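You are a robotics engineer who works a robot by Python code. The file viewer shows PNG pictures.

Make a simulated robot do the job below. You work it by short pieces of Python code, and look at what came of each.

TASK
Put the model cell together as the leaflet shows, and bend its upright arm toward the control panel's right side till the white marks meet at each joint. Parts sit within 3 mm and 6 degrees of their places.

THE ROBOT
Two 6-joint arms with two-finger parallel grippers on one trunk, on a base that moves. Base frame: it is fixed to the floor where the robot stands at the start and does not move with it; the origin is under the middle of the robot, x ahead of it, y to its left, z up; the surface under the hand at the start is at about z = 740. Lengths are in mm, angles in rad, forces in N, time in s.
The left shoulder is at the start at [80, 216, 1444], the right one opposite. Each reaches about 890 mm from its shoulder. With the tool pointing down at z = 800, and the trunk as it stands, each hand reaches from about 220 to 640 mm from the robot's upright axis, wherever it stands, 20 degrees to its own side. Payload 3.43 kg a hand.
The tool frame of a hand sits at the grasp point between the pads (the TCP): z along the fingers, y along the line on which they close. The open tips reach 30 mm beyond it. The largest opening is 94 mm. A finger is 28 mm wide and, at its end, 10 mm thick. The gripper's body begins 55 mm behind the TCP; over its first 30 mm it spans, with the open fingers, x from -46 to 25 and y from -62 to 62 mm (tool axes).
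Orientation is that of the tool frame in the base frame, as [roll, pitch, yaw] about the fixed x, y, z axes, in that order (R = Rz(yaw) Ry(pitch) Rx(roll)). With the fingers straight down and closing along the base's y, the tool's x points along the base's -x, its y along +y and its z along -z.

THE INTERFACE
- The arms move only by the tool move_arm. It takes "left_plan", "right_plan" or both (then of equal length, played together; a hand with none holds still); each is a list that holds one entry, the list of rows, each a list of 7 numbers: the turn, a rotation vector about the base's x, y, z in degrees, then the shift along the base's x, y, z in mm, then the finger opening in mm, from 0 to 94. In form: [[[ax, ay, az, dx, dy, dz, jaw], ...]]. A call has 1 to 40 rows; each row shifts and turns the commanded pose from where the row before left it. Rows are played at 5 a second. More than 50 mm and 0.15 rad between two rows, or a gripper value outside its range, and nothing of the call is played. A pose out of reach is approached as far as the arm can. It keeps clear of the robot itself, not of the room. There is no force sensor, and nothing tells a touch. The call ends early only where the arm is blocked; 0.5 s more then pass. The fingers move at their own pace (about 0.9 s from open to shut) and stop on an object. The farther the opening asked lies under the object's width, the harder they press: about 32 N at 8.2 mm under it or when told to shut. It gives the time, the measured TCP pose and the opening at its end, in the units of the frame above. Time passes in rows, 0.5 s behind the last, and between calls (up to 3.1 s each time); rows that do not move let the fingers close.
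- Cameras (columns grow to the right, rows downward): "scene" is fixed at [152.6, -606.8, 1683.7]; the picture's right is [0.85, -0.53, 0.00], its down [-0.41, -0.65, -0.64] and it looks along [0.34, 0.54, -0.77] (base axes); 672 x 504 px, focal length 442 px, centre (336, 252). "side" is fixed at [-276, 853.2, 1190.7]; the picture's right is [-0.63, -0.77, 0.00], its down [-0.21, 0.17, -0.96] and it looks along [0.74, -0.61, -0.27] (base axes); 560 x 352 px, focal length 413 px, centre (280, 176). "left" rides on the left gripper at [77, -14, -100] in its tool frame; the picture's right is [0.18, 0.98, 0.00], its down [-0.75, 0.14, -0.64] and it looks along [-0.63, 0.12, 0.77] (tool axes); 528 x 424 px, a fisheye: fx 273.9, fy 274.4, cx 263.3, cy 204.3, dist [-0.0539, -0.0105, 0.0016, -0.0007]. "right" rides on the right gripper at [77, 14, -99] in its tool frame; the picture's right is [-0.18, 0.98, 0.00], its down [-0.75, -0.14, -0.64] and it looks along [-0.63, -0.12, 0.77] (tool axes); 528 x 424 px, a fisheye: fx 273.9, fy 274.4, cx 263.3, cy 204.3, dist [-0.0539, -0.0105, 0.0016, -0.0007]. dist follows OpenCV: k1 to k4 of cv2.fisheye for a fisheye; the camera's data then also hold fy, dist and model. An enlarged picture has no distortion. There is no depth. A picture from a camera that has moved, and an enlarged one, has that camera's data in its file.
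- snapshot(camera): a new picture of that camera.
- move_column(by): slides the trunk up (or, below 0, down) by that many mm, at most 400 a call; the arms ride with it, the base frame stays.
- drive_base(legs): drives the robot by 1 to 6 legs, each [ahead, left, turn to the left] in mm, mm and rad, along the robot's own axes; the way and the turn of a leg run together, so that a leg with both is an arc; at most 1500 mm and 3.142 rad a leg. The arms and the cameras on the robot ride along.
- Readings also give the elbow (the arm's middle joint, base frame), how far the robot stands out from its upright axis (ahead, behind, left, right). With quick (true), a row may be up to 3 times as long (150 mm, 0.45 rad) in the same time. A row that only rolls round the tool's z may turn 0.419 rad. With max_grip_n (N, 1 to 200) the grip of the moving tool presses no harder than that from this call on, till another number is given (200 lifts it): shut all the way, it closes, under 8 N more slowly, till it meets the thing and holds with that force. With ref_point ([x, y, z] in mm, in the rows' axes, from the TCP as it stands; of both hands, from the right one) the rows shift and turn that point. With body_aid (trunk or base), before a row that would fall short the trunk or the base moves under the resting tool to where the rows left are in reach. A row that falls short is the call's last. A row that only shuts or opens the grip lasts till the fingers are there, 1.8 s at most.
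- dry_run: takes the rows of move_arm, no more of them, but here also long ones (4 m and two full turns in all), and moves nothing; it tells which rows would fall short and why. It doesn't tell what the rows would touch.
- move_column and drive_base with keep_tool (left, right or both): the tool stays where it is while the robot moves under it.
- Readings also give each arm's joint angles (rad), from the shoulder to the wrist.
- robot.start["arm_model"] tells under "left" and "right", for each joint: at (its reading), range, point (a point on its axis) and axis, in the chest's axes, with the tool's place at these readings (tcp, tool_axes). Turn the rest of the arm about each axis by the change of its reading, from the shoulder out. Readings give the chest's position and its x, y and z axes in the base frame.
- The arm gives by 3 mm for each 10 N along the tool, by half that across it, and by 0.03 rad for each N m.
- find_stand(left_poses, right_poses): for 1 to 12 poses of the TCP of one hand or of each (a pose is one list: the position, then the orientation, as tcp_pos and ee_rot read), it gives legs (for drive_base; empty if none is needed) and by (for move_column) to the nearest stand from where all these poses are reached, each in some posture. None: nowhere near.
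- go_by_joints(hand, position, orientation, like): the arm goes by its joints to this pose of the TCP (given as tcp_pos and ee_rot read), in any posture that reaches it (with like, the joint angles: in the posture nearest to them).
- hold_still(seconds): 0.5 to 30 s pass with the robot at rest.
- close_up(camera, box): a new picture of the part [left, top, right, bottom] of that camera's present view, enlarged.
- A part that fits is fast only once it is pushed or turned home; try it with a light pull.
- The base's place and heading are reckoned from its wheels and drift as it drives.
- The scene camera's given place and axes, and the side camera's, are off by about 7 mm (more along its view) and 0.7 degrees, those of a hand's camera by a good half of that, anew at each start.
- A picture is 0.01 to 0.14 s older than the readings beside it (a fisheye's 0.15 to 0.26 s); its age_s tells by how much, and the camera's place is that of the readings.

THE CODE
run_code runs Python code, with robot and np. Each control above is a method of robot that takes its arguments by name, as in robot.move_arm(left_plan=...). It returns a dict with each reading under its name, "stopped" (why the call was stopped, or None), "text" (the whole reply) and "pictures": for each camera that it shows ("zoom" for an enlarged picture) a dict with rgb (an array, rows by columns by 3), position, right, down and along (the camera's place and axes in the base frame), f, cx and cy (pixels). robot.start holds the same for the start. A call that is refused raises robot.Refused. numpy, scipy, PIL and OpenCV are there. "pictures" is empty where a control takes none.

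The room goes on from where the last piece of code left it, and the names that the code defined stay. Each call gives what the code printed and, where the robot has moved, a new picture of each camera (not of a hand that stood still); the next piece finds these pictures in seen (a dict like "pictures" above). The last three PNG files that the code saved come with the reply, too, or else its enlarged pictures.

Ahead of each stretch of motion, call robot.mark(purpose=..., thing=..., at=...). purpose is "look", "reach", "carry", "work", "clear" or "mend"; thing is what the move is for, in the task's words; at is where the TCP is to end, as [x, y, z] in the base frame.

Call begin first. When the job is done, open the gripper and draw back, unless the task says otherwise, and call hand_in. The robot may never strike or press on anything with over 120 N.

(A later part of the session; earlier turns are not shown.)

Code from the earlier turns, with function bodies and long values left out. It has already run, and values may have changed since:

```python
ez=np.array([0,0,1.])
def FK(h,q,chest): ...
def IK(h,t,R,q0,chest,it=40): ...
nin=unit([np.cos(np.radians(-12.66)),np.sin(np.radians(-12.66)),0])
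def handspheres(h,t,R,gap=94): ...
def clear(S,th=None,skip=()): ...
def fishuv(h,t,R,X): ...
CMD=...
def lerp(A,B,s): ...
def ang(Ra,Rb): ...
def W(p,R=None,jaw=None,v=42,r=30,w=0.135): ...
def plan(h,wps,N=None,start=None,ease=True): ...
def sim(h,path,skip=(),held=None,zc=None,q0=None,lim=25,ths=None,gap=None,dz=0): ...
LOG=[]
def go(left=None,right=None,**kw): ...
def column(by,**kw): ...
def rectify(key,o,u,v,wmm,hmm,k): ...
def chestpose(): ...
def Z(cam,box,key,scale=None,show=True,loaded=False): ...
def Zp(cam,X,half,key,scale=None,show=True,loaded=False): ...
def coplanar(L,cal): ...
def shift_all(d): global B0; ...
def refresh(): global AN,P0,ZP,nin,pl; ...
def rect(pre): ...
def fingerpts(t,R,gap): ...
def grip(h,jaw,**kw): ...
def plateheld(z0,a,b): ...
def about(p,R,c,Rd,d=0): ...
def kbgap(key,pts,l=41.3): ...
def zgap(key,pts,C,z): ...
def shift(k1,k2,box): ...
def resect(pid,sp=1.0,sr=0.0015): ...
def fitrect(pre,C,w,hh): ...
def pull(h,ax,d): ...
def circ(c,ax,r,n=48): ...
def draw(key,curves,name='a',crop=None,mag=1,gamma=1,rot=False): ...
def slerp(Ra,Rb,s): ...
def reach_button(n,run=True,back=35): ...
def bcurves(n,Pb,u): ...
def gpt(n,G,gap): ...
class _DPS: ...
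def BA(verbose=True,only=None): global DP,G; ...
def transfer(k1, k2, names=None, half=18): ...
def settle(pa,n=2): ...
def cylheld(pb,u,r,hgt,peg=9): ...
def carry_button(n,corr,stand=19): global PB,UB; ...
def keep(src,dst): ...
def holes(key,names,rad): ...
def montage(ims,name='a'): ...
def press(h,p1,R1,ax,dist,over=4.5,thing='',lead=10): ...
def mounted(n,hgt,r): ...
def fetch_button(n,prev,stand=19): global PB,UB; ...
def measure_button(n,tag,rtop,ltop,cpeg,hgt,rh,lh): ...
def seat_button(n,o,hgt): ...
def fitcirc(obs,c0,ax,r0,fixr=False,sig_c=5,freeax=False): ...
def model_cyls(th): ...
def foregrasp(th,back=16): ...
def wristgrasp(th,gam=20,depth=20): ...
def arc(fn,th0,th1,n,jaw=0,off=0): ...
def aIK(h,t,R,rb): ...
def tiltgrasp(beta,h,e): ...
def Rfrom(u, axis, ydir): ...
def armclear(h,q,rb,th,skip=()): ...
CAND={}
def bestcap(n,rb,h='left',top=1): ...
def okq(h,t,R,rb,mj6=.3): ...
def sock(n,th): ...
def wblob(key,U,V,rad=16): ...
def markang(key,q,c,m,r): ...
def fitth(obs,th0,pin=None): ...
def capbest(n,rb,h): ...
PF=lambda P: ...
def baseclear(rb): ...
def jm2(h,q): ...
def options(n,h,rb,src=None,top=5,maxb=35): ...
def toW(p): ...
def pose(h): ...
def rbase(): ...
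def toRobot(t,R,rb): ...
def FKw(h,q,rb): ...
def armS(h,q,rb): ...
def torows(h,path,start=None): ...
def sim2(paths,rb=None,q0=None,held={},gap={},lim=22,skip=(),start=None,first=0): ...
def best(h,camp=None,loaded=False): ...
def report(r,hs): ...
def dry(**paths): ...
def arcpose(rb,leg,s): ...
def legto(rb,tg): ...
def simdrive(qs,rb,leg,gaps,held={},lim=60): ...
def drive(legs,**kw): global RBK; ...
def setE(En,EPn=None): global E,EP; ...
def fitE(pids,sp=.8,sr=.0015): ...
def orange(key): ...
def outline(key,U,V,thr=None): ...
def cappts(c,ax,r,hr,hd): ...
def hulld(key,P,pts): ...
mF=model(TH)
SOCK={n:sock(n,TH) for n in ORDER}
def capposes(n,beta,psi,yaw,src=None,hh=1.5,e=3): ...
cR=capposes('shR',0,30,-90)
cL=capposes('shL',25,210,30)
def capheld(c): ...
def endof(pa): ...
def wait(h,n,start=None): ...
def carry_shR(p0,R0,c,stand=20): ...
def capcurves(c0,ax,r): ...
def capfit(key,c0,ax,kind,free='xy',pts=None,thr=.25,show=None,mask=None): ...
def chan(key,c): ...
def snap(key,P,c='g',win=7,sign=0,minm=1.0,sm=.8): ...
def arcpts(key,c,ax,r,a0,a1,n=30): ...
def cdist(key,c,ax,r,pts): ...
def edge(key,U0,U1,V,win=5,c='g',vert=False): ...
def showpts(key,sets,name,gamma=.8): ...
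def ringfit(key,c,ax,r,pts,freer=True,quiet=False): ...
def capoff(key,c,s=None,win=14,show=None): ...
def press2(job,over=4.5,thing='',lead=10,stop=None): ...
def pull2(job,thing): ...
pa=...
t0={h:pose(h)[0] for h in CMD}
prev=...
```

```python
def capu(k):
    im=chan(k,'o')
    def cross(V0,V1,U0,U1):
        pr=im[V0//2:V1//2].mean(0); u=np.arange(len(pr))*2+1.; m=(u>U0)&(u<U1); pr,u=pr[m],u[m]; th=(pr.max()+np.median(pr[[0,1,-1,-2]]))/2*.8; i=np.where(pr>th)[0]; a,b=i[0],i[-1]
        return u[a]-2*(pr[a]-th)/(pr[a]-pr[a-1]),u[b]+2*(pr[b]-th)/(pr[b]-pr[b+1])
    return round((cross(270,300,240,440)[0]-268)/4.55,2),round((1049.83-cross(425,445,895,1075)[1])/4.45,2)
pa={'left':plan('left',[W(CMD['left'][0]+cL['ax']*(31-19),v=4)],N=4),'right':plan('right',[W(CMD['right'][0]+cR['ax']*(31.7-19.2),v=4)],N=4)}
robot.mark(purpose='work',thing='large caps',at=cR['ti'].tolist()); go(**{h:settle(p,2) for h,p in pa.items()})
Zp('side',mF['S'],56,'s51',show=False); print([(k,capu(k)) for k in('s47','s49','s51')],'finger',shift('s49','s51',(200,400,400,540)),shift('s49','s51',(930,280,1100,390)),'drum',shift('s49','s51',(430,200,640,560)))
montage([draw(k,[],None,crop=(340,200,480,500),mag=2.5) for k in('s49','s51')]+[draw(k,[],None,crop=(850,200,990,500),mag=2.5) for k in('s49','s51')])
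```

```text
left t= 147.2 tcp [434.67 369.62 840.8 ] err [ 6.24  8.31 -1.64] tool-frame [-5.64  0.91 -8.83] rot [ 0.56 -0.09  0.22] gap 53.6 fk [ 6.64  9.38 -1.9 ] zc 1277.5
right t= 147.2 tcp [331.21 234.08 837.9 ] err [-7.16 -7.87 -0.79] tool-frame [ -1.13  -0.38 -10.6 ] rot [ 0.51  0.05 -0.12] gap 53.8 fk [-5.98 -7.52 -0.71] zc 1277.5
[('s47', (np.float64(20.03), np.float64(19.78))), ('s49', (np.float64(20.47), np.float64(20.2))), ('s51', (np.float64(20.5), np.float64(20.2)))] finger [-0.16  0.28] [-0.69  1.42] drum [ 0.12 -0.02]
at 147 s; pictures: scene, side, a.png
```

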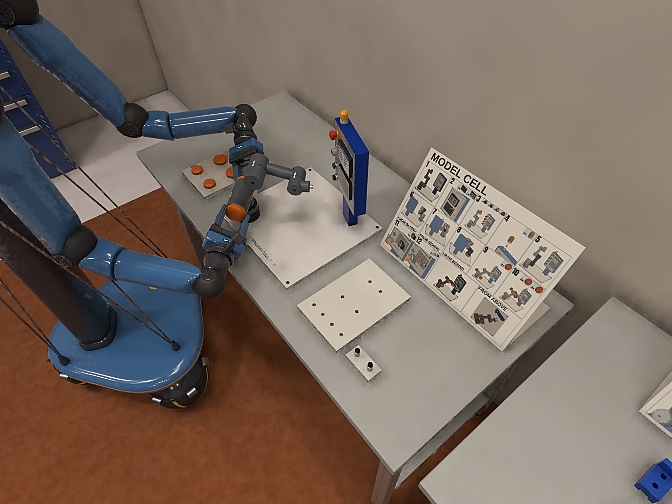

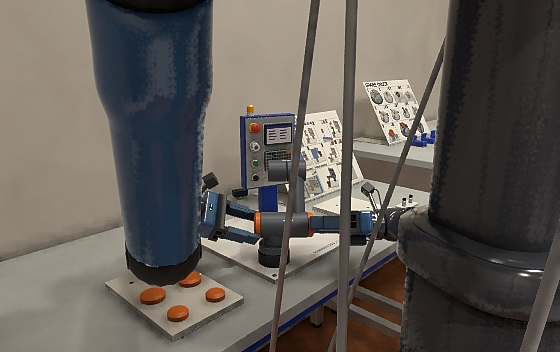

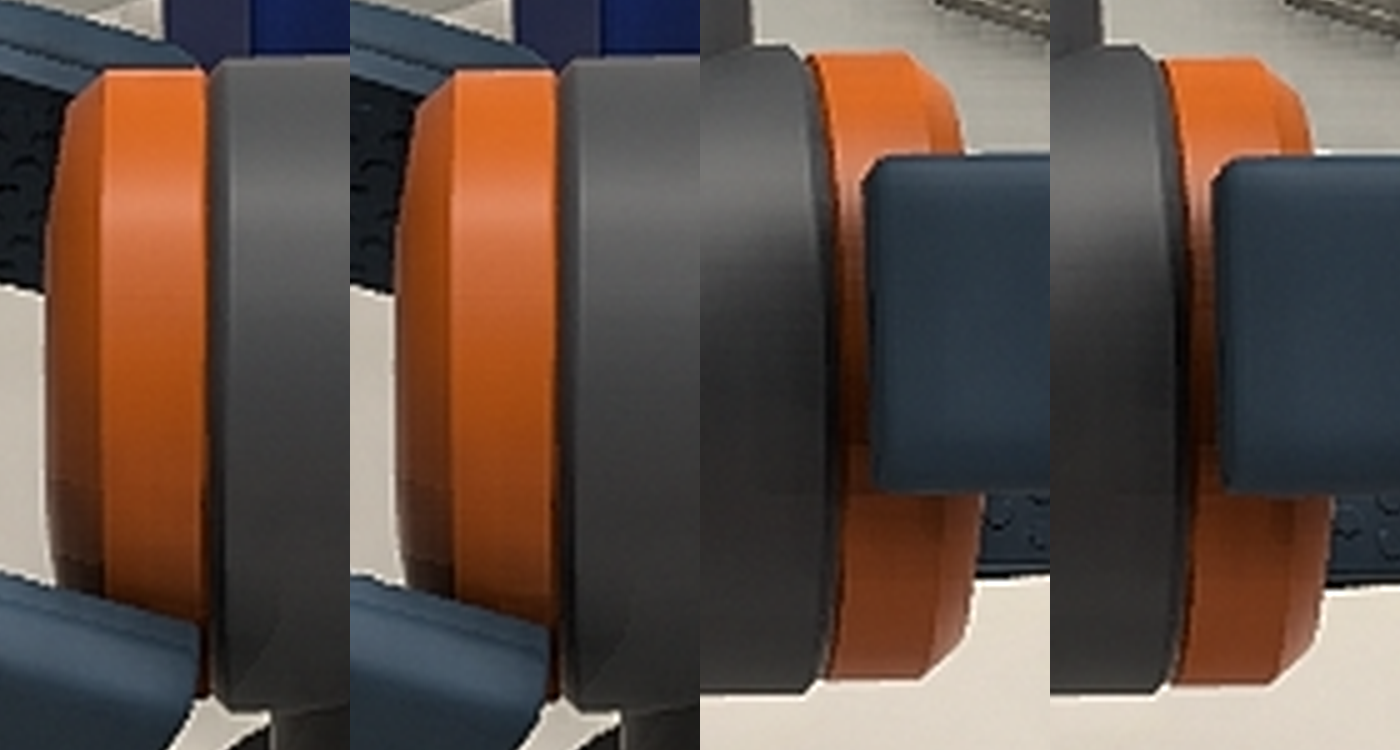

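```python
pa={'left':plan('left',[W(CMD['left'][0]-cL['ax']*(31-19.9),v=4)],N=4),'right':plan('right',[W(CMD['right'][0]-cR['ax']*(31.7-19.8),v=4)],N=4)}
go(**{h:settle(p,2) for h,p in pa.items()})
Zp('side',mF['S'],56,'s52',show=False); print([(k,capu(k)) for k in('s51','s52')],'finger',shift('s51','s52',(200,400,400,540)),shift('s51','s52',(930,280,1100,390)),'drum',shift('s51','s52',(430,200,640,560)))
montage([draw(k,[],None,crop=(340,200,480,500),mag=2.5) for k in('s51','s52')]+[draw(k,[],None,crop=(850,200,990,500),mag=2.5) for k in('s51','s52')])
```

```text
left t= 148.5 tcp [435.17 369.62 840.4 ] err [-0.01 -0.5  -2.04] tool-frame [-1.57  0.76  1.18] rot [ 0.13  0.27 -0.26] gap 53.6 fk [-0.32  0.03 -2.14] zc 1277.6
right t= 148.5 tcp [329.62 232.58 839.4 ] err [-1.52  0.07  0.71] tool-frame [-0.01 -1.43 -0.87] rot [ 0.38  0.08 -0.38] gap 53.8 fk [0.35 0.6  0.11] zc 1277.6
[('s51', (np.float64(20.5), np.float64(20.2))), ('s52', (np.float64(20.08), np.float64(19.3)))] finger [-1.7   0.54] [ 3.82 -0.23] drum [-0.44  0.02]
at 149 s; pictures: scene, side, a.png
```

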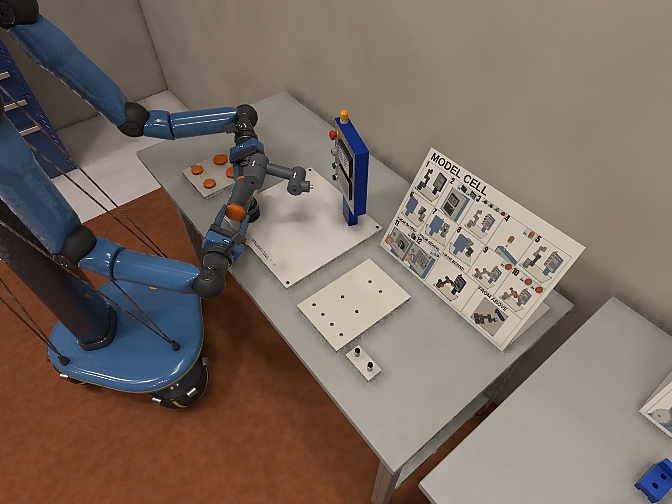

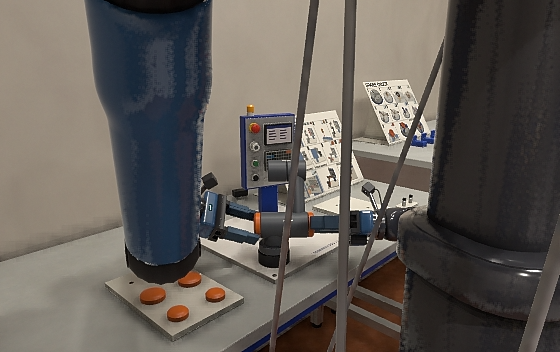

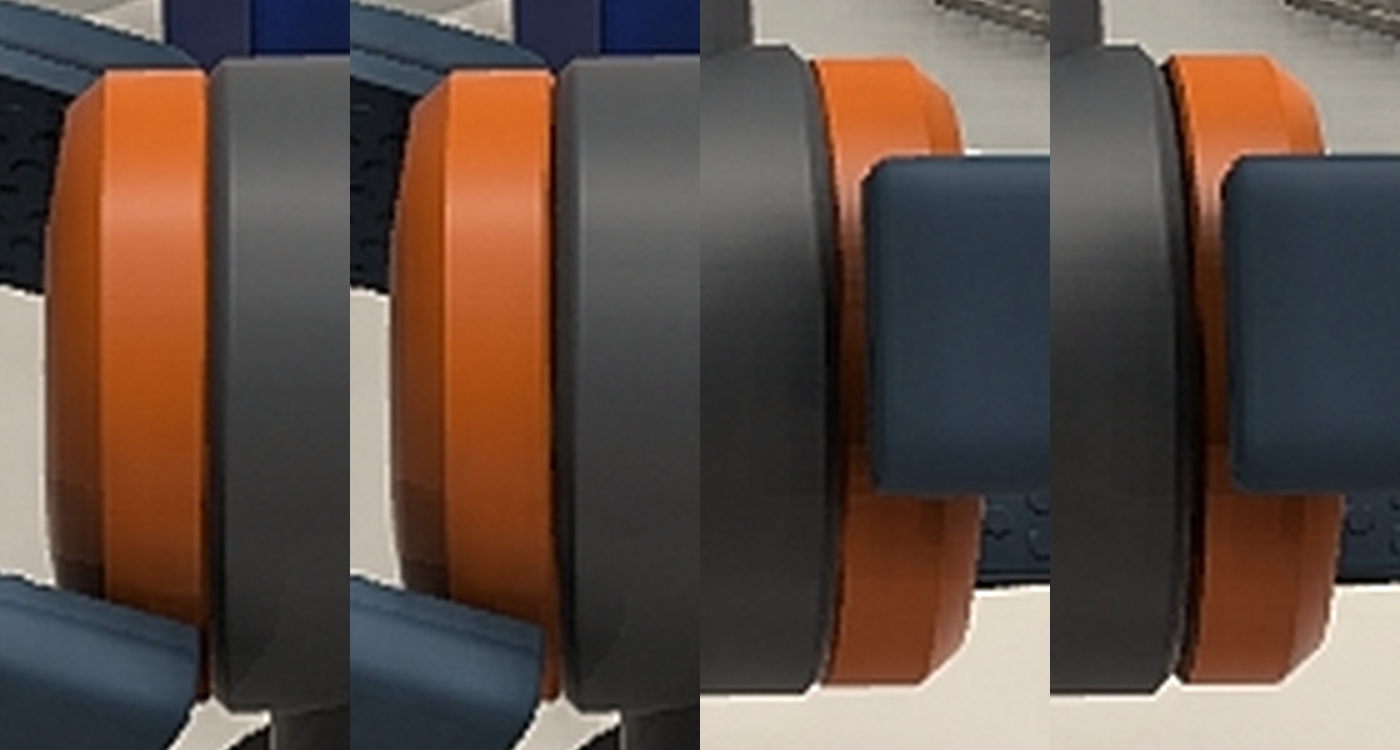

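```python
pa={'left':plan('left',[W(CMD['left'][0]+cL['ax']*(23.5-19.9),v=3)],N=2),'right':plan('right',[W(CMD['right'][0]+cR['ax']*(24.2-19.8),v=3)],N=2)}
go(**{h:settle(p,2) for h,p in pa.items()})
Zp('side',mF['S'],56,'s53',show=False); print([(k,capu(k)) for k in('s47','s51','s52','s53')],'drum',shift('s47','s53',(430,200,640,560)))
for k in('s47','s48','s49','s50','s51','s52','s53'): print(k,'L top',round(edge(k,385,405,228,c='o'),2),'R top/bottom',round(edge(k,912,928,222,c='o'),2),round(edge(k,922,936,472,c='o'),2))
montage([draw(k,[],None,crop=(340,200,480,500),mag=2.5) for k in('s47','s53')]+[draw(k,[],None,crop=(850,200,990,500),mag=2.5) for k in('s47','s53')])
```

```text
left t= 149.4 tcp [434.98 369.42 840.7 ] err [ 1.98  2.15 -1.74] tool-frame [-2.72  0.65 -1.95] rot [ 0.3   0.29 -0.26] gap 53.6 fk [ 2.83  2.8  -1.87] zc 1277.6
right t= 149.4 tcp [331.82 232.88 840.  ] err [-1.99 -3.12  1.31] tool-frame [ 1.29 -0.38 -3.69] rot [ 0.5  -0.01  0.04] gap 53.8 fk [-1.42 -1.56 -0.61] zc 1277.6
[('s47', (np.float64(20.03), np.float64(19.78))), ('s51', (np.float64(20.5), np.float64(20.2))), ('s52', (np.float64(20.08), np.float64(19.3))), ('s53', (np.float64(20.43), np.float64(20.21)))] drum [ 0.15 -0.04]
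s47 L top 228.12 R top/bottom 221.96 472.64
s48 L top 227.98 R top/bottom 220.46 471.32
s49 L top 227.99 R top/bottom 221.0 471.45
s50 L top 228.71 R top/bottom 223.88 474.2
s51 L top 228.5 R top/bottom 223.38 473.7
s52 L top 228.47 R top/bottom 222.17 473.36
s53 L top 228.04 R top/bottom 221.59 471.91
at 149 s; pictures: scene, side, a.png
```

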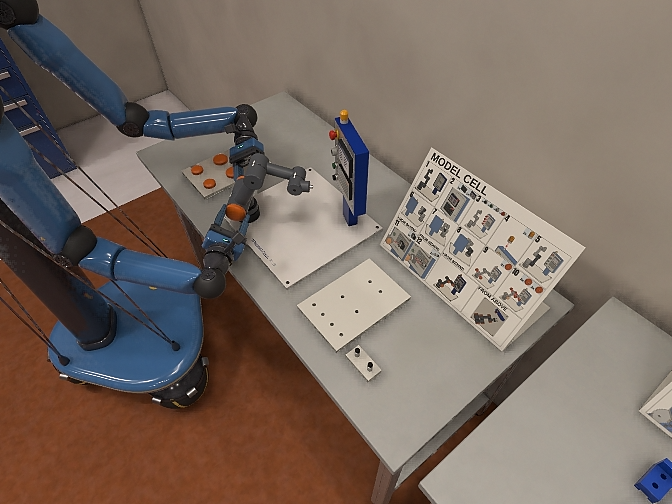

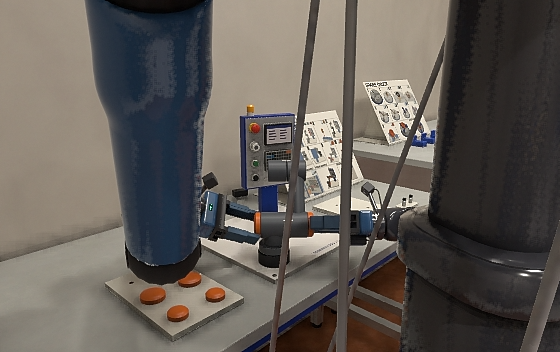

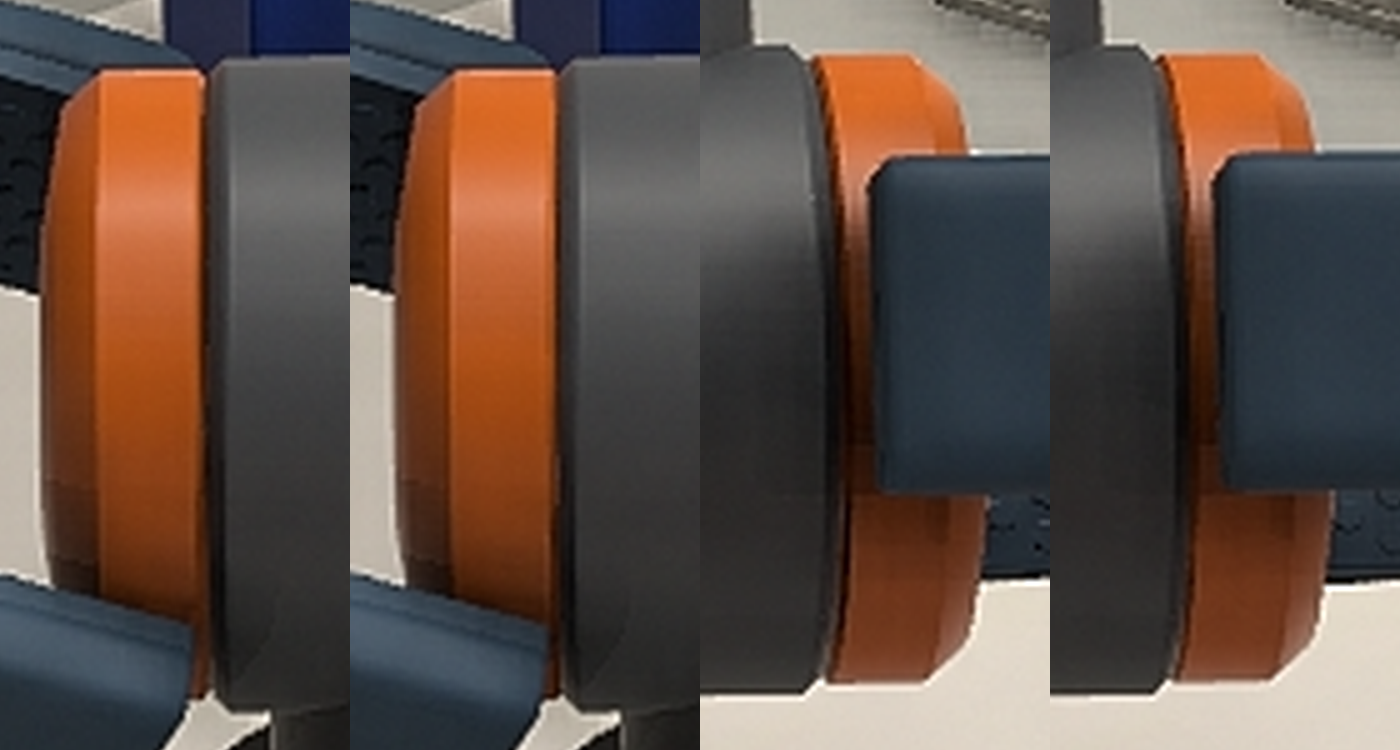

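```python
pa={'left':plan('left',[W(CMD['left'][0]-cL['ax']*(23.5-6),v=6)],N=5),'right':plan('right',[W(CMD['right'][0]-cR['ax']*(24.2-6.3),v=6)],N=5)}
robot.mark(purpose='mend',thing='large caps',at=pa['right'][-1][0].tolist())
go(**{h:settle(p,1) for h,p in pa.items()})
Zp('side',mF['S'],56,'s54',show=False); print(capu('s54')); k='s54'
print('L top',round(edge(k,325,340,228,c='o'),2),'R top/bottom',round(edge(k,972,990,221,c='o'),2),round(edge(k,982,996,471,c='o'),2))
draw('s54',[],'a')
```

```text
left t= 150.9 tcp [443.44 380.35 840.9 ] err [-0.2  -0.81 -1.54] tool-frame [-1.04  0.48  1.33] rot [ 0.2   0.22 -0.35] gap 53.6 fk [ 0.43  0.14 -2.12] zc 1277.5
right t= 150.9 tcp [320.45 221.35 838.1 ] err [-2.47 -0.44 -0.59] tool-frame [-1.36 -1.17 -1.85] rot [ 0.43  0.05 -0.11] gap 53.8 fk [-1.63  0.83 -0.79] zc 1277.5
(np.float64(6.35), np.float64(4.12))
L top 230.03 R top/bottom 225.26 475.42
at 151 s; pictures: scene, right, left, side, a.png
```

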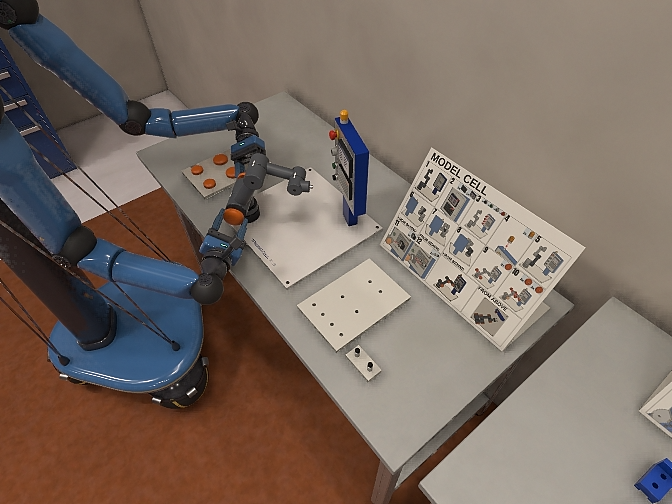

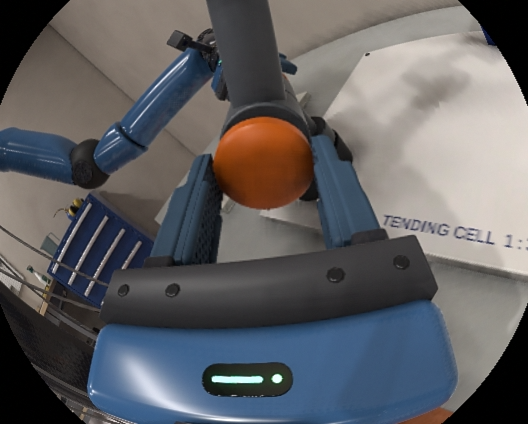

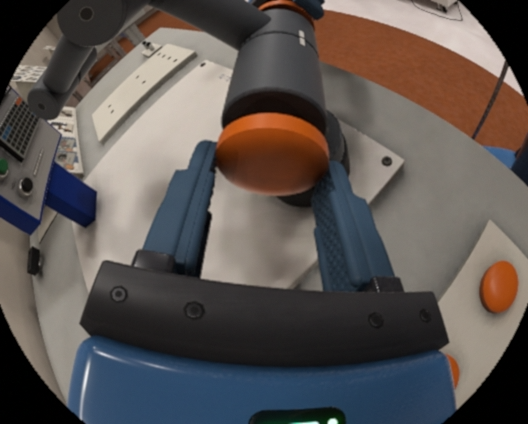

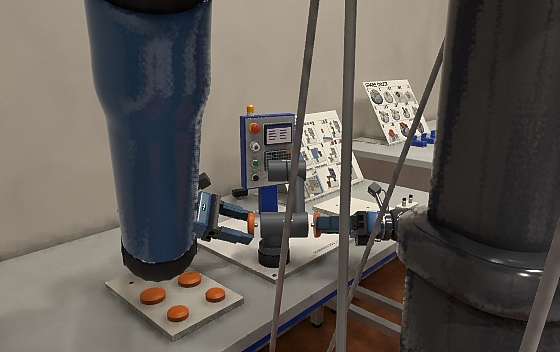

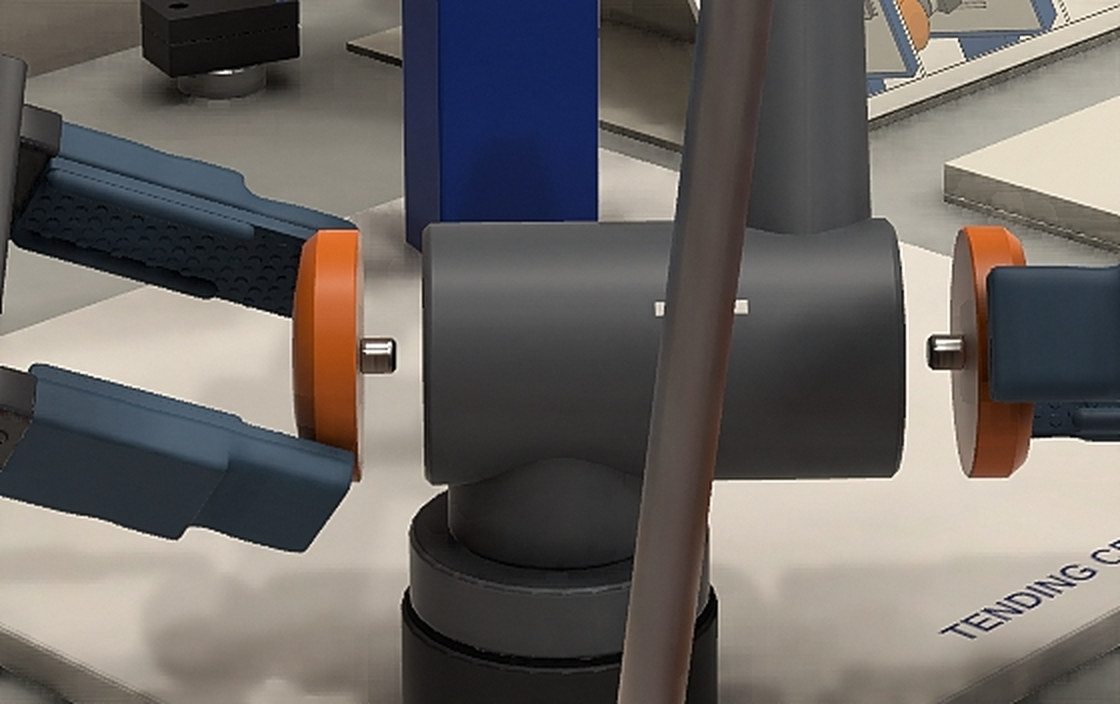

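```python
pL,pR=CMD['left'][0],CMD['right'][0]+ez*.45
pa={'left':plan('left',[W(pL+cL['ax']*4,v=5,r=1),W(pL+cL['ax']*(24.3-6),v=4)],N=6),'right':plan('right',[W(pR+cR['ax']*4,v=5,r=1),W(pR+cR['ax']*(24.9-6.3),v=4)],N=6)}
robot.mark(purpose='work',thing='large caps',at=cR['ti'].tolist())
go(**{h:settle(p,1) for h,p in pa.items()})
Zp('side',mF['S'],56,'s55',show=False); print([(k,capu(k)) for k in('s47','s53','s55')],'drum',shift('s47','s55',(430,200,640,560)))
for k in('s47','s55'): print(k,'L top',round(edge(k,385,405,228,c='o'),2),'R top/bottom',round(edge(k,912,928,222,c='o'),2),round(edge(k,922,936,472,c='o'),2))
montage([draw(k,[],None,crop=(340,200,480,500),mag=2.5) for k in('s47','s55')]+[draw(k,[],None,crop=(850,200,990,500),mag=2.5) for k in('s47','s55')])
```

```text
left t= 152.4 tcp [435.17 369.72 842.6 ] err [2.66 3.09 0.16] tool-frame [-1.71 -0.28 -3.7 ] rot [0.38 0.18 0.05] gap 53.6 fk [ 3.3   3.9  -1.08] zc 1277.5
right t= 152.4 tcp [330.61 233.78 838.6 ] err [-3.62 -2.78 -0.54] tool-frame [-1.06 -0.76 -4.41] rot [ 0.51 -0.09 -0.15] gap 53.8 fk [-2.23 -2.66 -0.71] zc 1277.5
[('s47', (np.float64(20.03), np.float64(19.78))), ('s53', (np.float64(20.43), np.float64(20.21))), ('s55', (np.float64(20.01), np.float64(19.75)))] drum [ 0.1 -0.1]
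s47 L top 228.12 R top/bottom 221.96 472.64
s55 L top 228.0 R top/bottom 222.18 473.14
at 152 s; pictures: scene, right, left, side, a.png
```

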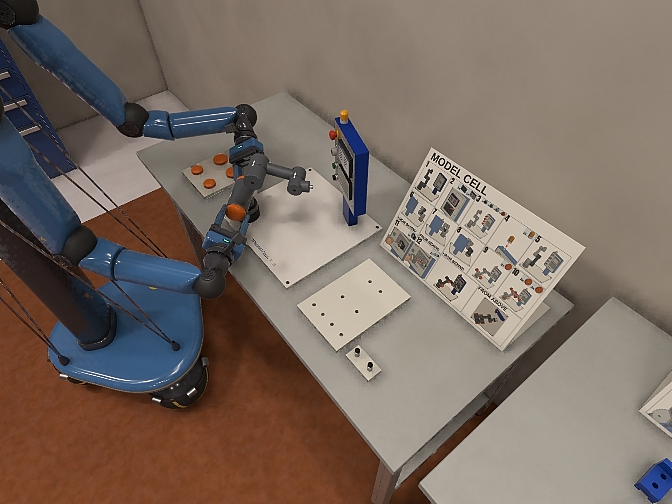

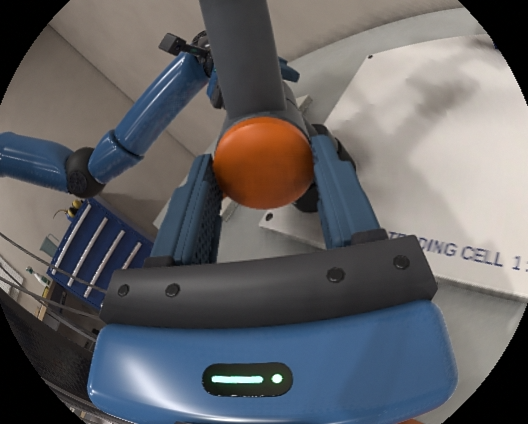

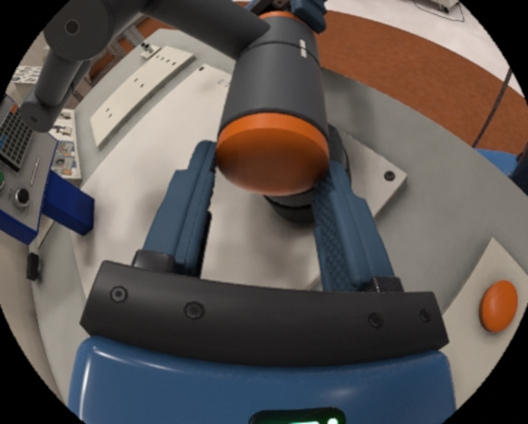

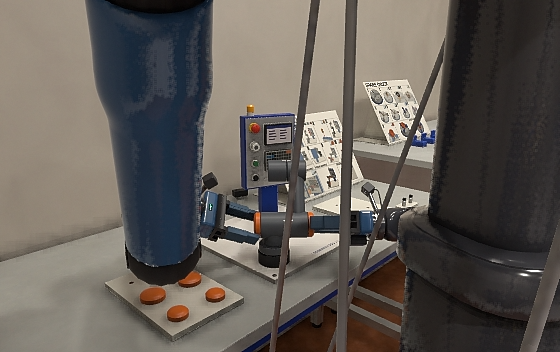

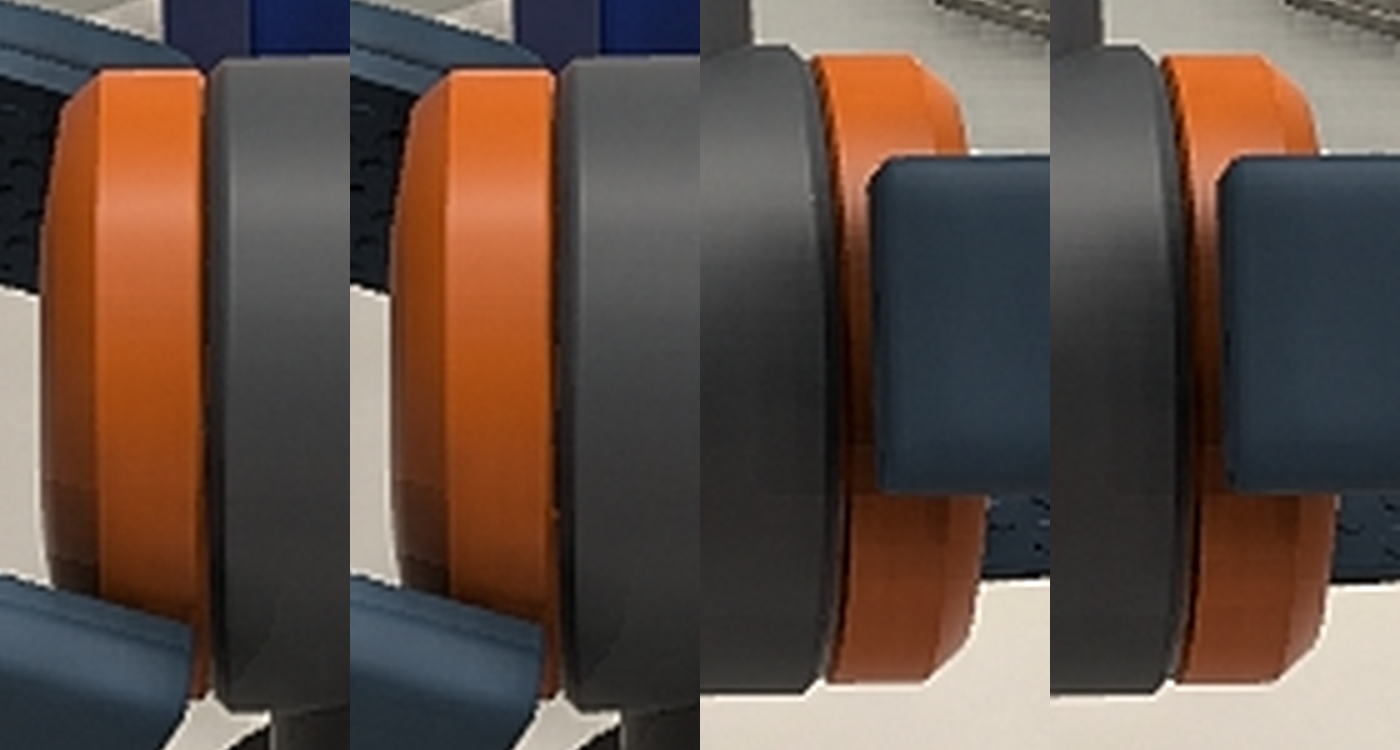

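```python
for n in('elL','elR'):
    print(n,[(b,p,round(c)) for b,p,t,R,ax,c in CAND[n] if b in(0,15,25) and (150<=p<=270 if n=='elL' else p<=45)])
eR=capposes('elR',0,10,-90); eL=capposes('elL',15,210,10)
jE=2*eR['r']+13
st={'right':(CMD['right'][0]-cR['ax']*3.9,CMD['right'][1],68),'left':(CMD['left'][0]-cL['ax']*3.9,CMD['left'][1],68)}
p,R,_=st['right']
def back_r(p,R,c,jaw,out=40):
    return plan('right',[W(p-mF['a']*out,v=20,r=25),W([270,295,880],slerp(R,c['Rp'],.28),jaw=jaw,r=60),W([345,440,880],slerp(R,c['Rp'],.75),r=70),W(c['tp']+ez*50,c['Rp'],r=30),W(c['tp']+ez*14,v=18,r=5),W(c['tp']+[.5,1.2,.7],v=10)],start=(p,R,68))
pa_r=back_r(p,R,eR,jE)
p,R,_=st['left']; hov=eL['tp']+np.array([55,150,95])
pa_l=plan('left',[W(p+mF['a']*45,v=20,r=25),W([520,560,870],slerp(R,eL['Rp'],.5),jaw=jE,r=90),W(hov,eL['Rp'])],start=st['left'])
q=sim2({'right':pa_r,'left':pa_l},start=st,lim=35,first=2)
def carry_R(p0,R0,c,stand=20,via=([350,430,905],[300,265,945])):
    return plan('right',[W(p0+ez*40,jaw=0,v=16,r=20),W(via[0],slerp(R0,c['Ri'],.25),r=80),W(via[1],slerp(R0,c['Ri'],.72),r=60),W(c['ti']-c['ax']*60,c['Ri'],r=30),W(c['ti']-c['ax']*stand,v=18)],start=(p0,R0,0))
st2={'right':(eR['tp'],eR['Rp'],0),'left':endof(pa_l)}
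pb_r=carry_R(eR['tp'],eR['Rp'],eR)
def down_L(c,start=None,nw=7,off=(0,0,.8)): return wait('left',nw,start)+plan('left',[W(c['tp']+ez*45+[0,15,0],r=30),W(c['tp']+ez*14,v=18,r=5),W(c['tp']+off,v=10)],start=start)
pb_l=down_L(eL,st2['left'])
q2=sim2({'right':pb_r,'left':pb_l},q0=q,start=st2,held={'right':capheld(eR)},gap={'right':46},skip=('capelR',),first=3,lim=45)
def carry_L(p0,R0,c,via,stand=20): return plan('left',[W(p0+ez*40,jaw=0,v=16,r=20),W(via,slerp(R0,c['Ri'],.55),r=70),W(c['ti']-c['ax']*55,c['Ri'],r=25),W(c['ti']-c['ax']*stand,v=18)],start=(p0,R0,0))
pc_l=carry_L(eL['tp'],eL['Rp'],eL,[500,490,925])
q3=sim2({'left':pc_l},q0=q2,start={'right':endof(pb_r),'left':(eL['tp'],eL['Rp'],0)},held={'right':capheld(eR),'left':capheld(eL)},gap={'right':46,'left':46},skip=('capelR','capelL'),first=3,lim=45)
dry(right=(pa_r+pb_r)[1::2],left=(pa_l+wait('left',len(pa_r)-len(pa_l),st2['left'])+pb_l+wait('left',max(0,len(pb_r)-len(pb_l)),endof(pb_l))+pc_l)[1::2])
```

```text
elL [(0, 150, 15), (0, 165, 15), (0, 180, 15), (0, 195, 17), (0, 210, 20), (0, 225, 25), (0, 240, 29), (0, 255, 32), (0, 270, 29), (15, 150, 18), (15, 165, 17), (15, 180, 18), (15, 195, 20), (15, 210, 23), (15, 225, 27), (15, 240, 31), (15, 255, 32), (15, 270, 32), (25, 150, 18), (25, 165, 17), (25, 180, 18), (25, 195, 22), (25, 210, 26), (25, 225, 29), (25, 240, 32), (25, 255, 33), (25, 270, 32)]
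elR [(0, 0, 22), (0, 15, 26), (0, 30, 29), (0, 45, 26), (15, 0, 24), (15, 15, 29), (15, 30, 29), (15, 45, 28), (25, 0, 27), (25, 15, 29), (25, 30, 30), (25, 45, 29)]
right: rows 20 ikerr 0.0 jm 0.06 dq 0.18 |j6| 1.67 q [-0.7   0.5   1.22  0.   -1.72  2.01] | sh:-1(finger) ctray:2(finger) capelR:7(finger) table:13(finger) upper:21(finger) capwrR:26(finger)
left: rows 15 ikerr 29.9 jm 0.00 dq 0.12 |j6| 1.67 q [ 0.35  0.13  2.07 -0.02 -1.94  0.08] | 
   arms apart (73, 16)
right: rows 19 ikerr 0.0 jm 0.03 dq 0.21 |j6| 1.67 q [ 0.49  0.11  1.65  1.59 -1.67  1.94] | el:12(held) upper:16(held)
left: rows 16 ikerr 0.0 jm 0.07 dq 0.11 |j6| 1.69 q [-0.11 -0.06  1.97 -0.14 -1.69  0.52] | ctray:3(finger) capelL:7(finger) table:14(finger)
   arms apart (74, 1)
left: rows 18 ikerr 43.5 jm 0.00 dq 0.14 |j6| 1.72 q [-0.11  0.61  1.04  1.36 -1.74  1.08] | el:12(held) fore:19(held)
   arms apart (111, 17)
left hand would fall short: row 4, 5, 6, 7, 8, 9, 10, 11, 12, 13, 23, 24, 25, 26, 27, 28 (row 4: joint 5 at its end (1 is at the shoulder); short by 6.0 mm and 0.017 rad; another posture of the arm reaches the last pose; with body_aid the robot looks for a place from which the rows are in reach)
at 152 s; pictures: scene, side
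```

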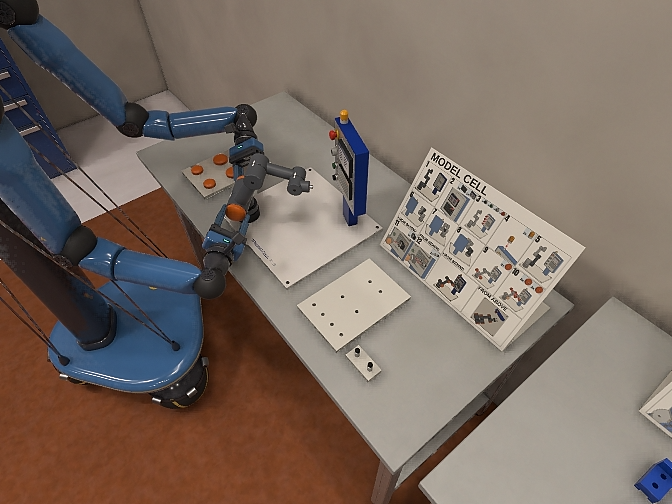

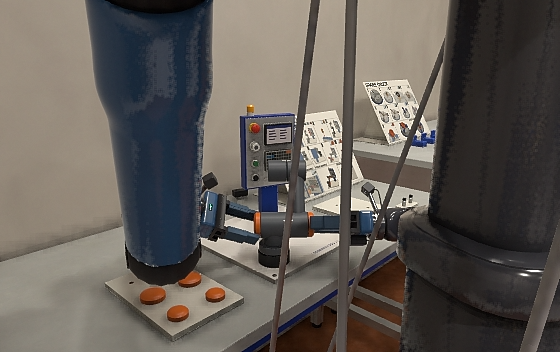

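```python
def qof(h,t,R,rb=None):
    rb=rb or rbase(); qs=aIK(h,t,R,rb); q=qs[0] if qs[0][5]<0 else qs[1]; return IK(h,*toRobot(t,R,rb),q,np.zeros(3))[0]
def viaR(h,p,qA,qB,s,rb=None,j6=None):
    rb=rb or rbase(); q=qA+(qB-qA)*s; idx=[0,1,3]
    if j6 is not None: q[5]=j6
    for it in range(25):
        t,R=FKw(h,q,rb); J=np.stack([(FKw(h,q+np.eye(7)[i]*1e-4,rb)[0]-t)/1e-4 for i in idx],1); q[idx]+=np.clip(np.linalg.solve(J.T@J+25*np.eye(3),J.T@(np.array(p)-t)),-.3,.3)
    return FKw(h,q,rb)[1]
def vias(h,A,B,pts,rb=None,r=70,jaw=None,ss=None,j6=None,**kw):
    qA,qB=qof(h,*A,rb),qof(h,*B,rb); P=[A[0]]+[np.array(p,float) for p in pts]+[B[0]]; L=np.cumsum([np.linalg.norm(P[i+1]-P[i]) for i in range(len(P)-1)])
    return [W(p,viaR(h,p,qA,qB,(ss or L/L[-1])[i],rb,j6),jaw=jaw,r=r,**kw) for i,p in enumerate(P[1:-1])]
print([ (j['range']) for j in robot.start['arm_model']['left']['joints']] if 'joints' in robot.start['arm_model']['left'] else robot.start['arm_model']['left'])
a_=mF['a']
def back_r(p,R,c,jaw,pts,out=42,j0=68):
    A=(p-a_*out,R); B=(c['tp']+ez*50,c['Rp'])
    return plan('right',[W(A[0],v=20,r=15)]+vias('right',A,B,pts,jaw=jaw)+[W(*B,r=30),W(c['tp']+ez*14,v=18,r=5),W(c['tp']+[.5,1.2,.7],v=10)],start=(p,R,j0))
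def back_l(p,R,hov,Rh,jaw,pts,out=42,j0=68):
    A=(p+a_*out,R); B=(hov,Rh)
    return plan('left',[W(A[0],v=20,r=20)]+vias('left',A,B,pts,jaw=jaw)+[W(*B)],start=(p,R,j0))
def carry_h(h,p0,R0,c,pts,stand=20,pre=55):
    A=(p0+ez*40,R0); B=(c['ti']-c['ax']*pre,c['Ri'])
    return plan(h,[W(A[0],jaw=0,v=16,r=20)]+vias(h,A,B,pts)+[W(*B,r=25),W(c['ti']-c['ax']*stand,v=16)],start=(p0,R0,0))
pa_r=back_r(*st['right'][:2],eR,jE,[[290,290,865],[335,410,865]])
hov=eL['tp']+np.array([75,135,70]); Rh=viaR('left',hov,qof('left',eL['tp'],eL['Rp']),qof('left',eL['tp'],eL['Rp']),0)
pa_l=back_l(*st['left'][:2],hov,Rh,jE,[[505,520,865],[510,640,865]])
q=sim2({'right':pa_r,'left':pa_l},start=st,lim=35,first=2)
st2={'right':(eR['tp'],eR['Rp'],0),'left':endof(pa_l)}
pb_r=carry_h('right',eR['tp'],eR['Rp'],eR,[[350,425,885],[320,290,930]])
def down_L(c,start=None,nw=7,off=(0,0,.8)): return wait('left',nw,start)+plan('left',[W(c['tp']+ez*42+[0,10,0],c['Rp'],r=30),W(c['tp']+ez*14,v=18,r=5),W(c['tp']+off,v=10)],start=start)
pb_l=down_L(eL,st2['left'])
q2=sim2({'right':pb_r,'left':pb_l},q0=q,start=st2,held={'right':capheld(eR)},gap={'right':46},skip=('capelR',),first=3,lim=45)
pc_l=carry_h('left',eL['tp'],eL['Rp'],eL,[[465,530,870],[500,440,925]])
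q3=sim2({'left':pc_l},q0=q2,start={'right':endof(pb_r),'left':(eL['tp'],eL['Rp'],0)},held={'right':capheld(eR),'left':capheld(eL)},gap={'right':46,'left':46},skip=('capelR','capelL'),first=3,lim=45)
def padto(pa,n): return pa+[pa[-1]]*(n-len(pa))
def dryseq(*phases):
    P={h:[] for h in CMD}
    for ph in phases:
        n=max(len(p) for p in ph.values())
        for h in CMD: P[h]+=padto(ph[h],n) if h in ph else [P[h][-1] if P[h] else tuple(CMD[h])]*n
    k=int(np.ceil(len(P['left'])/40)); return dry(**{h:p[::-1][::k][::-1] for h,p in P.items()})
dryseq({'right':pa_r,'left':pa_l},{'right':pb_r,'left':pb_l},{'left':pc_l})
```

```text
{'at': [0.35151, 0.34488, 0.0, 1.62734, 0.0, -1.97205, -0.35151], 'range': [[-1.8675, 1.8675], [-1.15192, 2.16421], [0.0, 0.0], [0.03491, 2.56563], [-2.86234, 2.86234], [-2.00713, 2.00713], [-3.00197, 3.00197]], 'point': [[79.6, 215.6, 102.1], [79.6, 215.6, 0.2], [114.1, 228.2, -102.1], [227.4, 269.7, -328.3], [328.8, 306.9, -322.7], [515.4, 375.4, -238.2], [515.5, 375.4, -308.2]], 'axis': [[-0.0003, -0.0001, 1.0], [0.3443, -0.9389, 0.0], [0.0, 0.0, 0.0], [0.3443, -0.9389, 0.0], [-0.8642, -0.3169, -0.3909], [0.3443, -0.9389, 0.0], [-0.0003, -0.0001, 1.0]], 'slides': [False, False, False, False, False, False, False], 'tcp': [515.5, 375.4, -443.2], 'tool_axes': [[-1.0, 0.0, -0.0003], [0.0, 1.0, 0.0001], [0.0003, 0.0001, -1.0]]}
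right: rows 21 ikerr 0.0 jm 0.12 dq 0.16 |j6| 1.67 q [-0.7   0.5   1.22  0.   -1.72  2.01] | sh:-13(finger) ctray:2(finger) upper:5(finger) capelR:7(finger) table:13(finger) neck:25(finger) capwrR:26(finger)
left: rows 16 ikerr 0.0 jm 0.27 dq 0.13 |j6| 1.67 q [ 0.26  0.06  2.03 -0.14 -1.68  0.52] | 
   arms apart (37, 17)
right: rows 19 ikerr 0.0 jm 0.14 dq 0.18 |j6| 1.67 q [ 0.49  0.11  1.65  1.59 -1.67  1.94] | el:7(finger) upper:11(finger) sh:32(held)
left: rows 16 ikerr 0.0 jm 0.21 dq 0.09 |j6| 1.68 q [-0.11 -0.06  1.97 -0.14 -1.69  0.52] | ctray:3(finger) capelL:7(finger) table:14(finger)
   arms apart (37, 1)
left: rows 19 ikerr 0.0 jm 0.17 dq 0.13 |j6| 1.72 q [-0.11  0.61  1.04  1.36 -1.74  1.08] | el:12(held) fore:19(held) ctray:44(held)
   arms apart (111, 18)
every row is in reach
at 152 s; pictures: scene, side
```

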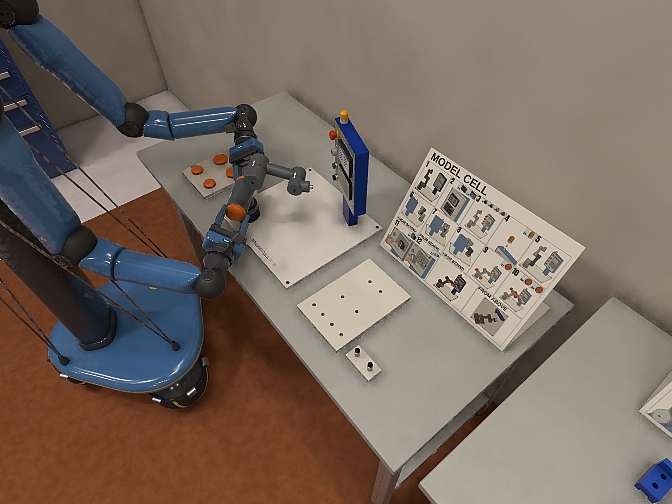

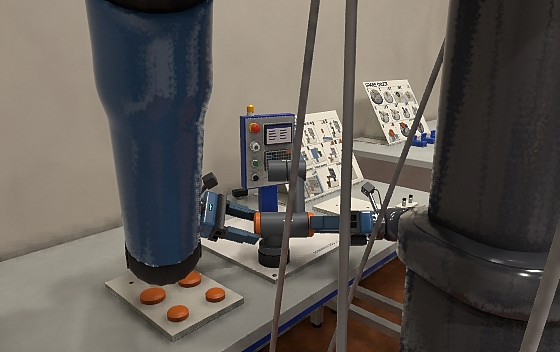

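```python
pa_r=back_r(*st['right'][:2],eR,jE,[[245,265,870],[300,405,880]],out=48)
hov=eL['tp']+np.array([80,170,70]); Rh=viaR('left',hov,qof('left',eL['tp'],eL['Rp']),qof('left',eL['tp'],eL['Rp']),0)
pa_l=back_l(*st['left'][:2],hov,Rh,jE,[[505,520,865],[515,650,865]])
q=sim2({'right':pa_r,'left':pa_l},start=st,lim=35,first=3)
print([round(min(v[0] for k,v in clear(handspheres('right',*x)).items() if k in('sh','upper','neck','base'))) for x in pa_r])
print([round(min(v[0] for k,v in clear(handspheres('left',*x)).items() if k in('sh','upper','neck','base'))) for x in pa_l])
st2={'right':(eR['tp'],eR['Rp'],0),'left':endof(pa_l)}
pb_r=carry_h('right',eR['tp'],eR['Rp'],eR,[[335,420,890],[285,265,935]],pre=62)
pb_l=down_L(eL,st2['left'])
q2=sim2({'right':pb_r,'left':pb_l},q0=q,start=st2,held={'right':capheld(eR)},gap={'right':46},skip=('capelR',),first=3,lim=45)
print([round(min(v[0] for k,v in clear(handspheres('right',x[0],x[1],46)).items() if k in('sh','upper','el','base'))) for x in pb_r])
dryseq({'right':pa_r,'left':pa_l},{'right':pb_r,'left':pb_l},{'left':pc_l})
```

```text
right: rows 22 ikerr 0.0 jm 0.11 dq 0.18 |j6| 1.66 q [-0.7   0.5   1.22  0.   -1.72  2.01] | ctray:2(finger) capelR:7(finger) table:13(finger) sh:18(finger) capwrR:26(finger)
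left: rows 16 ikerr 0.0 jm 0.27 dq 0.13 |j6| 1.67 q [ 0.34  0.08  2.01 -0.14 -1.68  0.52] | 
   arms apart (56, 18)
[6, 22, 36, 33, 28, 18, 20, 30, 35, 42, 49, 53, 54, 54, 65, 72, 91, 105, 108, 103, 101, 100]
[7, 24, 44, 65, 88, 111, 136, 163, 191, 220, 244, 259, 275, 291, 303, 308]
right: rows 19 ikerr 0.0 jm 0.13 dq 0.20 |j6| 1.67 q [ 0.49  0.11  1.65  1.59 -1.67  1.94] | el:12(held) upper:16(held) sh:42(held)
left: rows 17 ikerr 0.0 jm 0.21 dq 0.09 |j6| 1.68 q [-0.11 -0.06  1.97 -0.14 -1.69  0.52] | ctray:3(finger) capelL:7(finger) table:14(finger)
   arms apart (56, 1)
[101, 105, 102, 87, 71, 66, 54, 48, 46, 44, 42, 40, 39, 33, 46, 56, 47, 31, 22]
every row is in reach
at 152 s; pictures: scene, side
```

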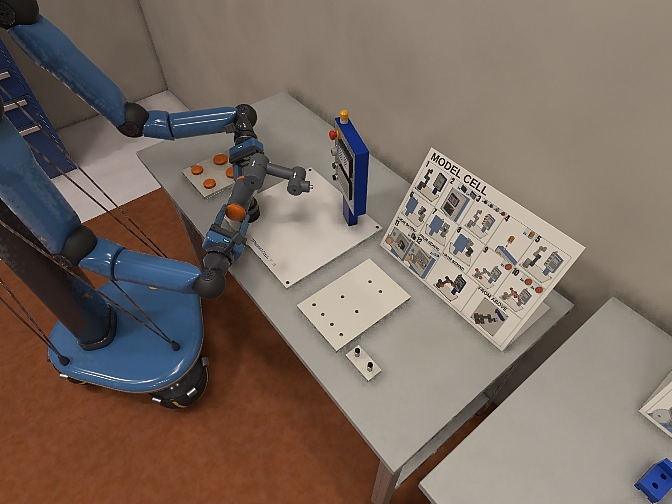

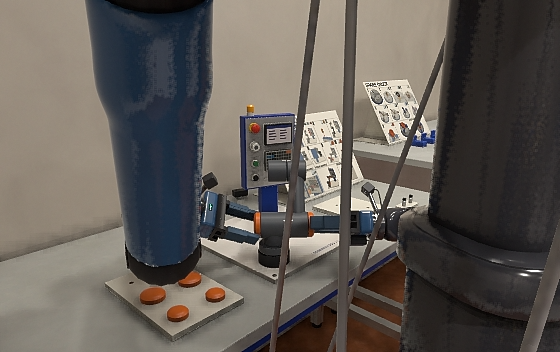

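```python
def release(job,thing,jaw):
    pa={}
    for h,(ax,d) in job.items():
        p,R,_=CMD[h]; pa[h]=[(p-ax*d,R,0),(p-ax*d,R,jaw)]
    robot.mark(purpose='clear',thing=thing,at=(p-ax*45).tolist()); go(**pa)
release({'left':(cL['ax'],3.2),'right':(cR['ax'],3.0)},'large caps',68)
Zp('side',mF['S'],56,'s56',show=False); print([(k,capu(k)) for k in('s55','s56')])
for k in('s55','s56'): print(k,'L top',round(edge(k,385,405,228,c='o'),2),'R top/bottom',round(edge(k,912,928,222,c='o'),2),round(edge(k,922,936,472,c='o'),2))
draw('s56',[],'a')
```

```text
left t= 153.3 tcp [433.98 368.22 840.5 ] err [-0.48 -0.95 -1.94] tool-frame [-1.18  0.8   1.7 ] rot [ 0.36  0.06 -0.48] gap 67.7 fk [ 0.64  0.21 -0.4 ] zc 1278.9
right t= 153.3 tcp [331.01 234.68 837.2 ] err [-1.4   0.51 -1.94] tool-frame [-2.39 -0.26 -0.45] rot [ 0.45  0.03 -0.23] gap 67.9 fk [-0.76  1.74  0.28] zc 1278.9
[('s55', (np.float64(20.01), np.float64(19.75))), ('s56', (np.float64(20.07), np.float64(19.76)))]
s55 L top 228.0 R top/bottom 222.18 473.14
s56 L top 227.91 R top/bottom 222.17 473.14
at 153 s; pictures: scene, right, left, side, a.png
```

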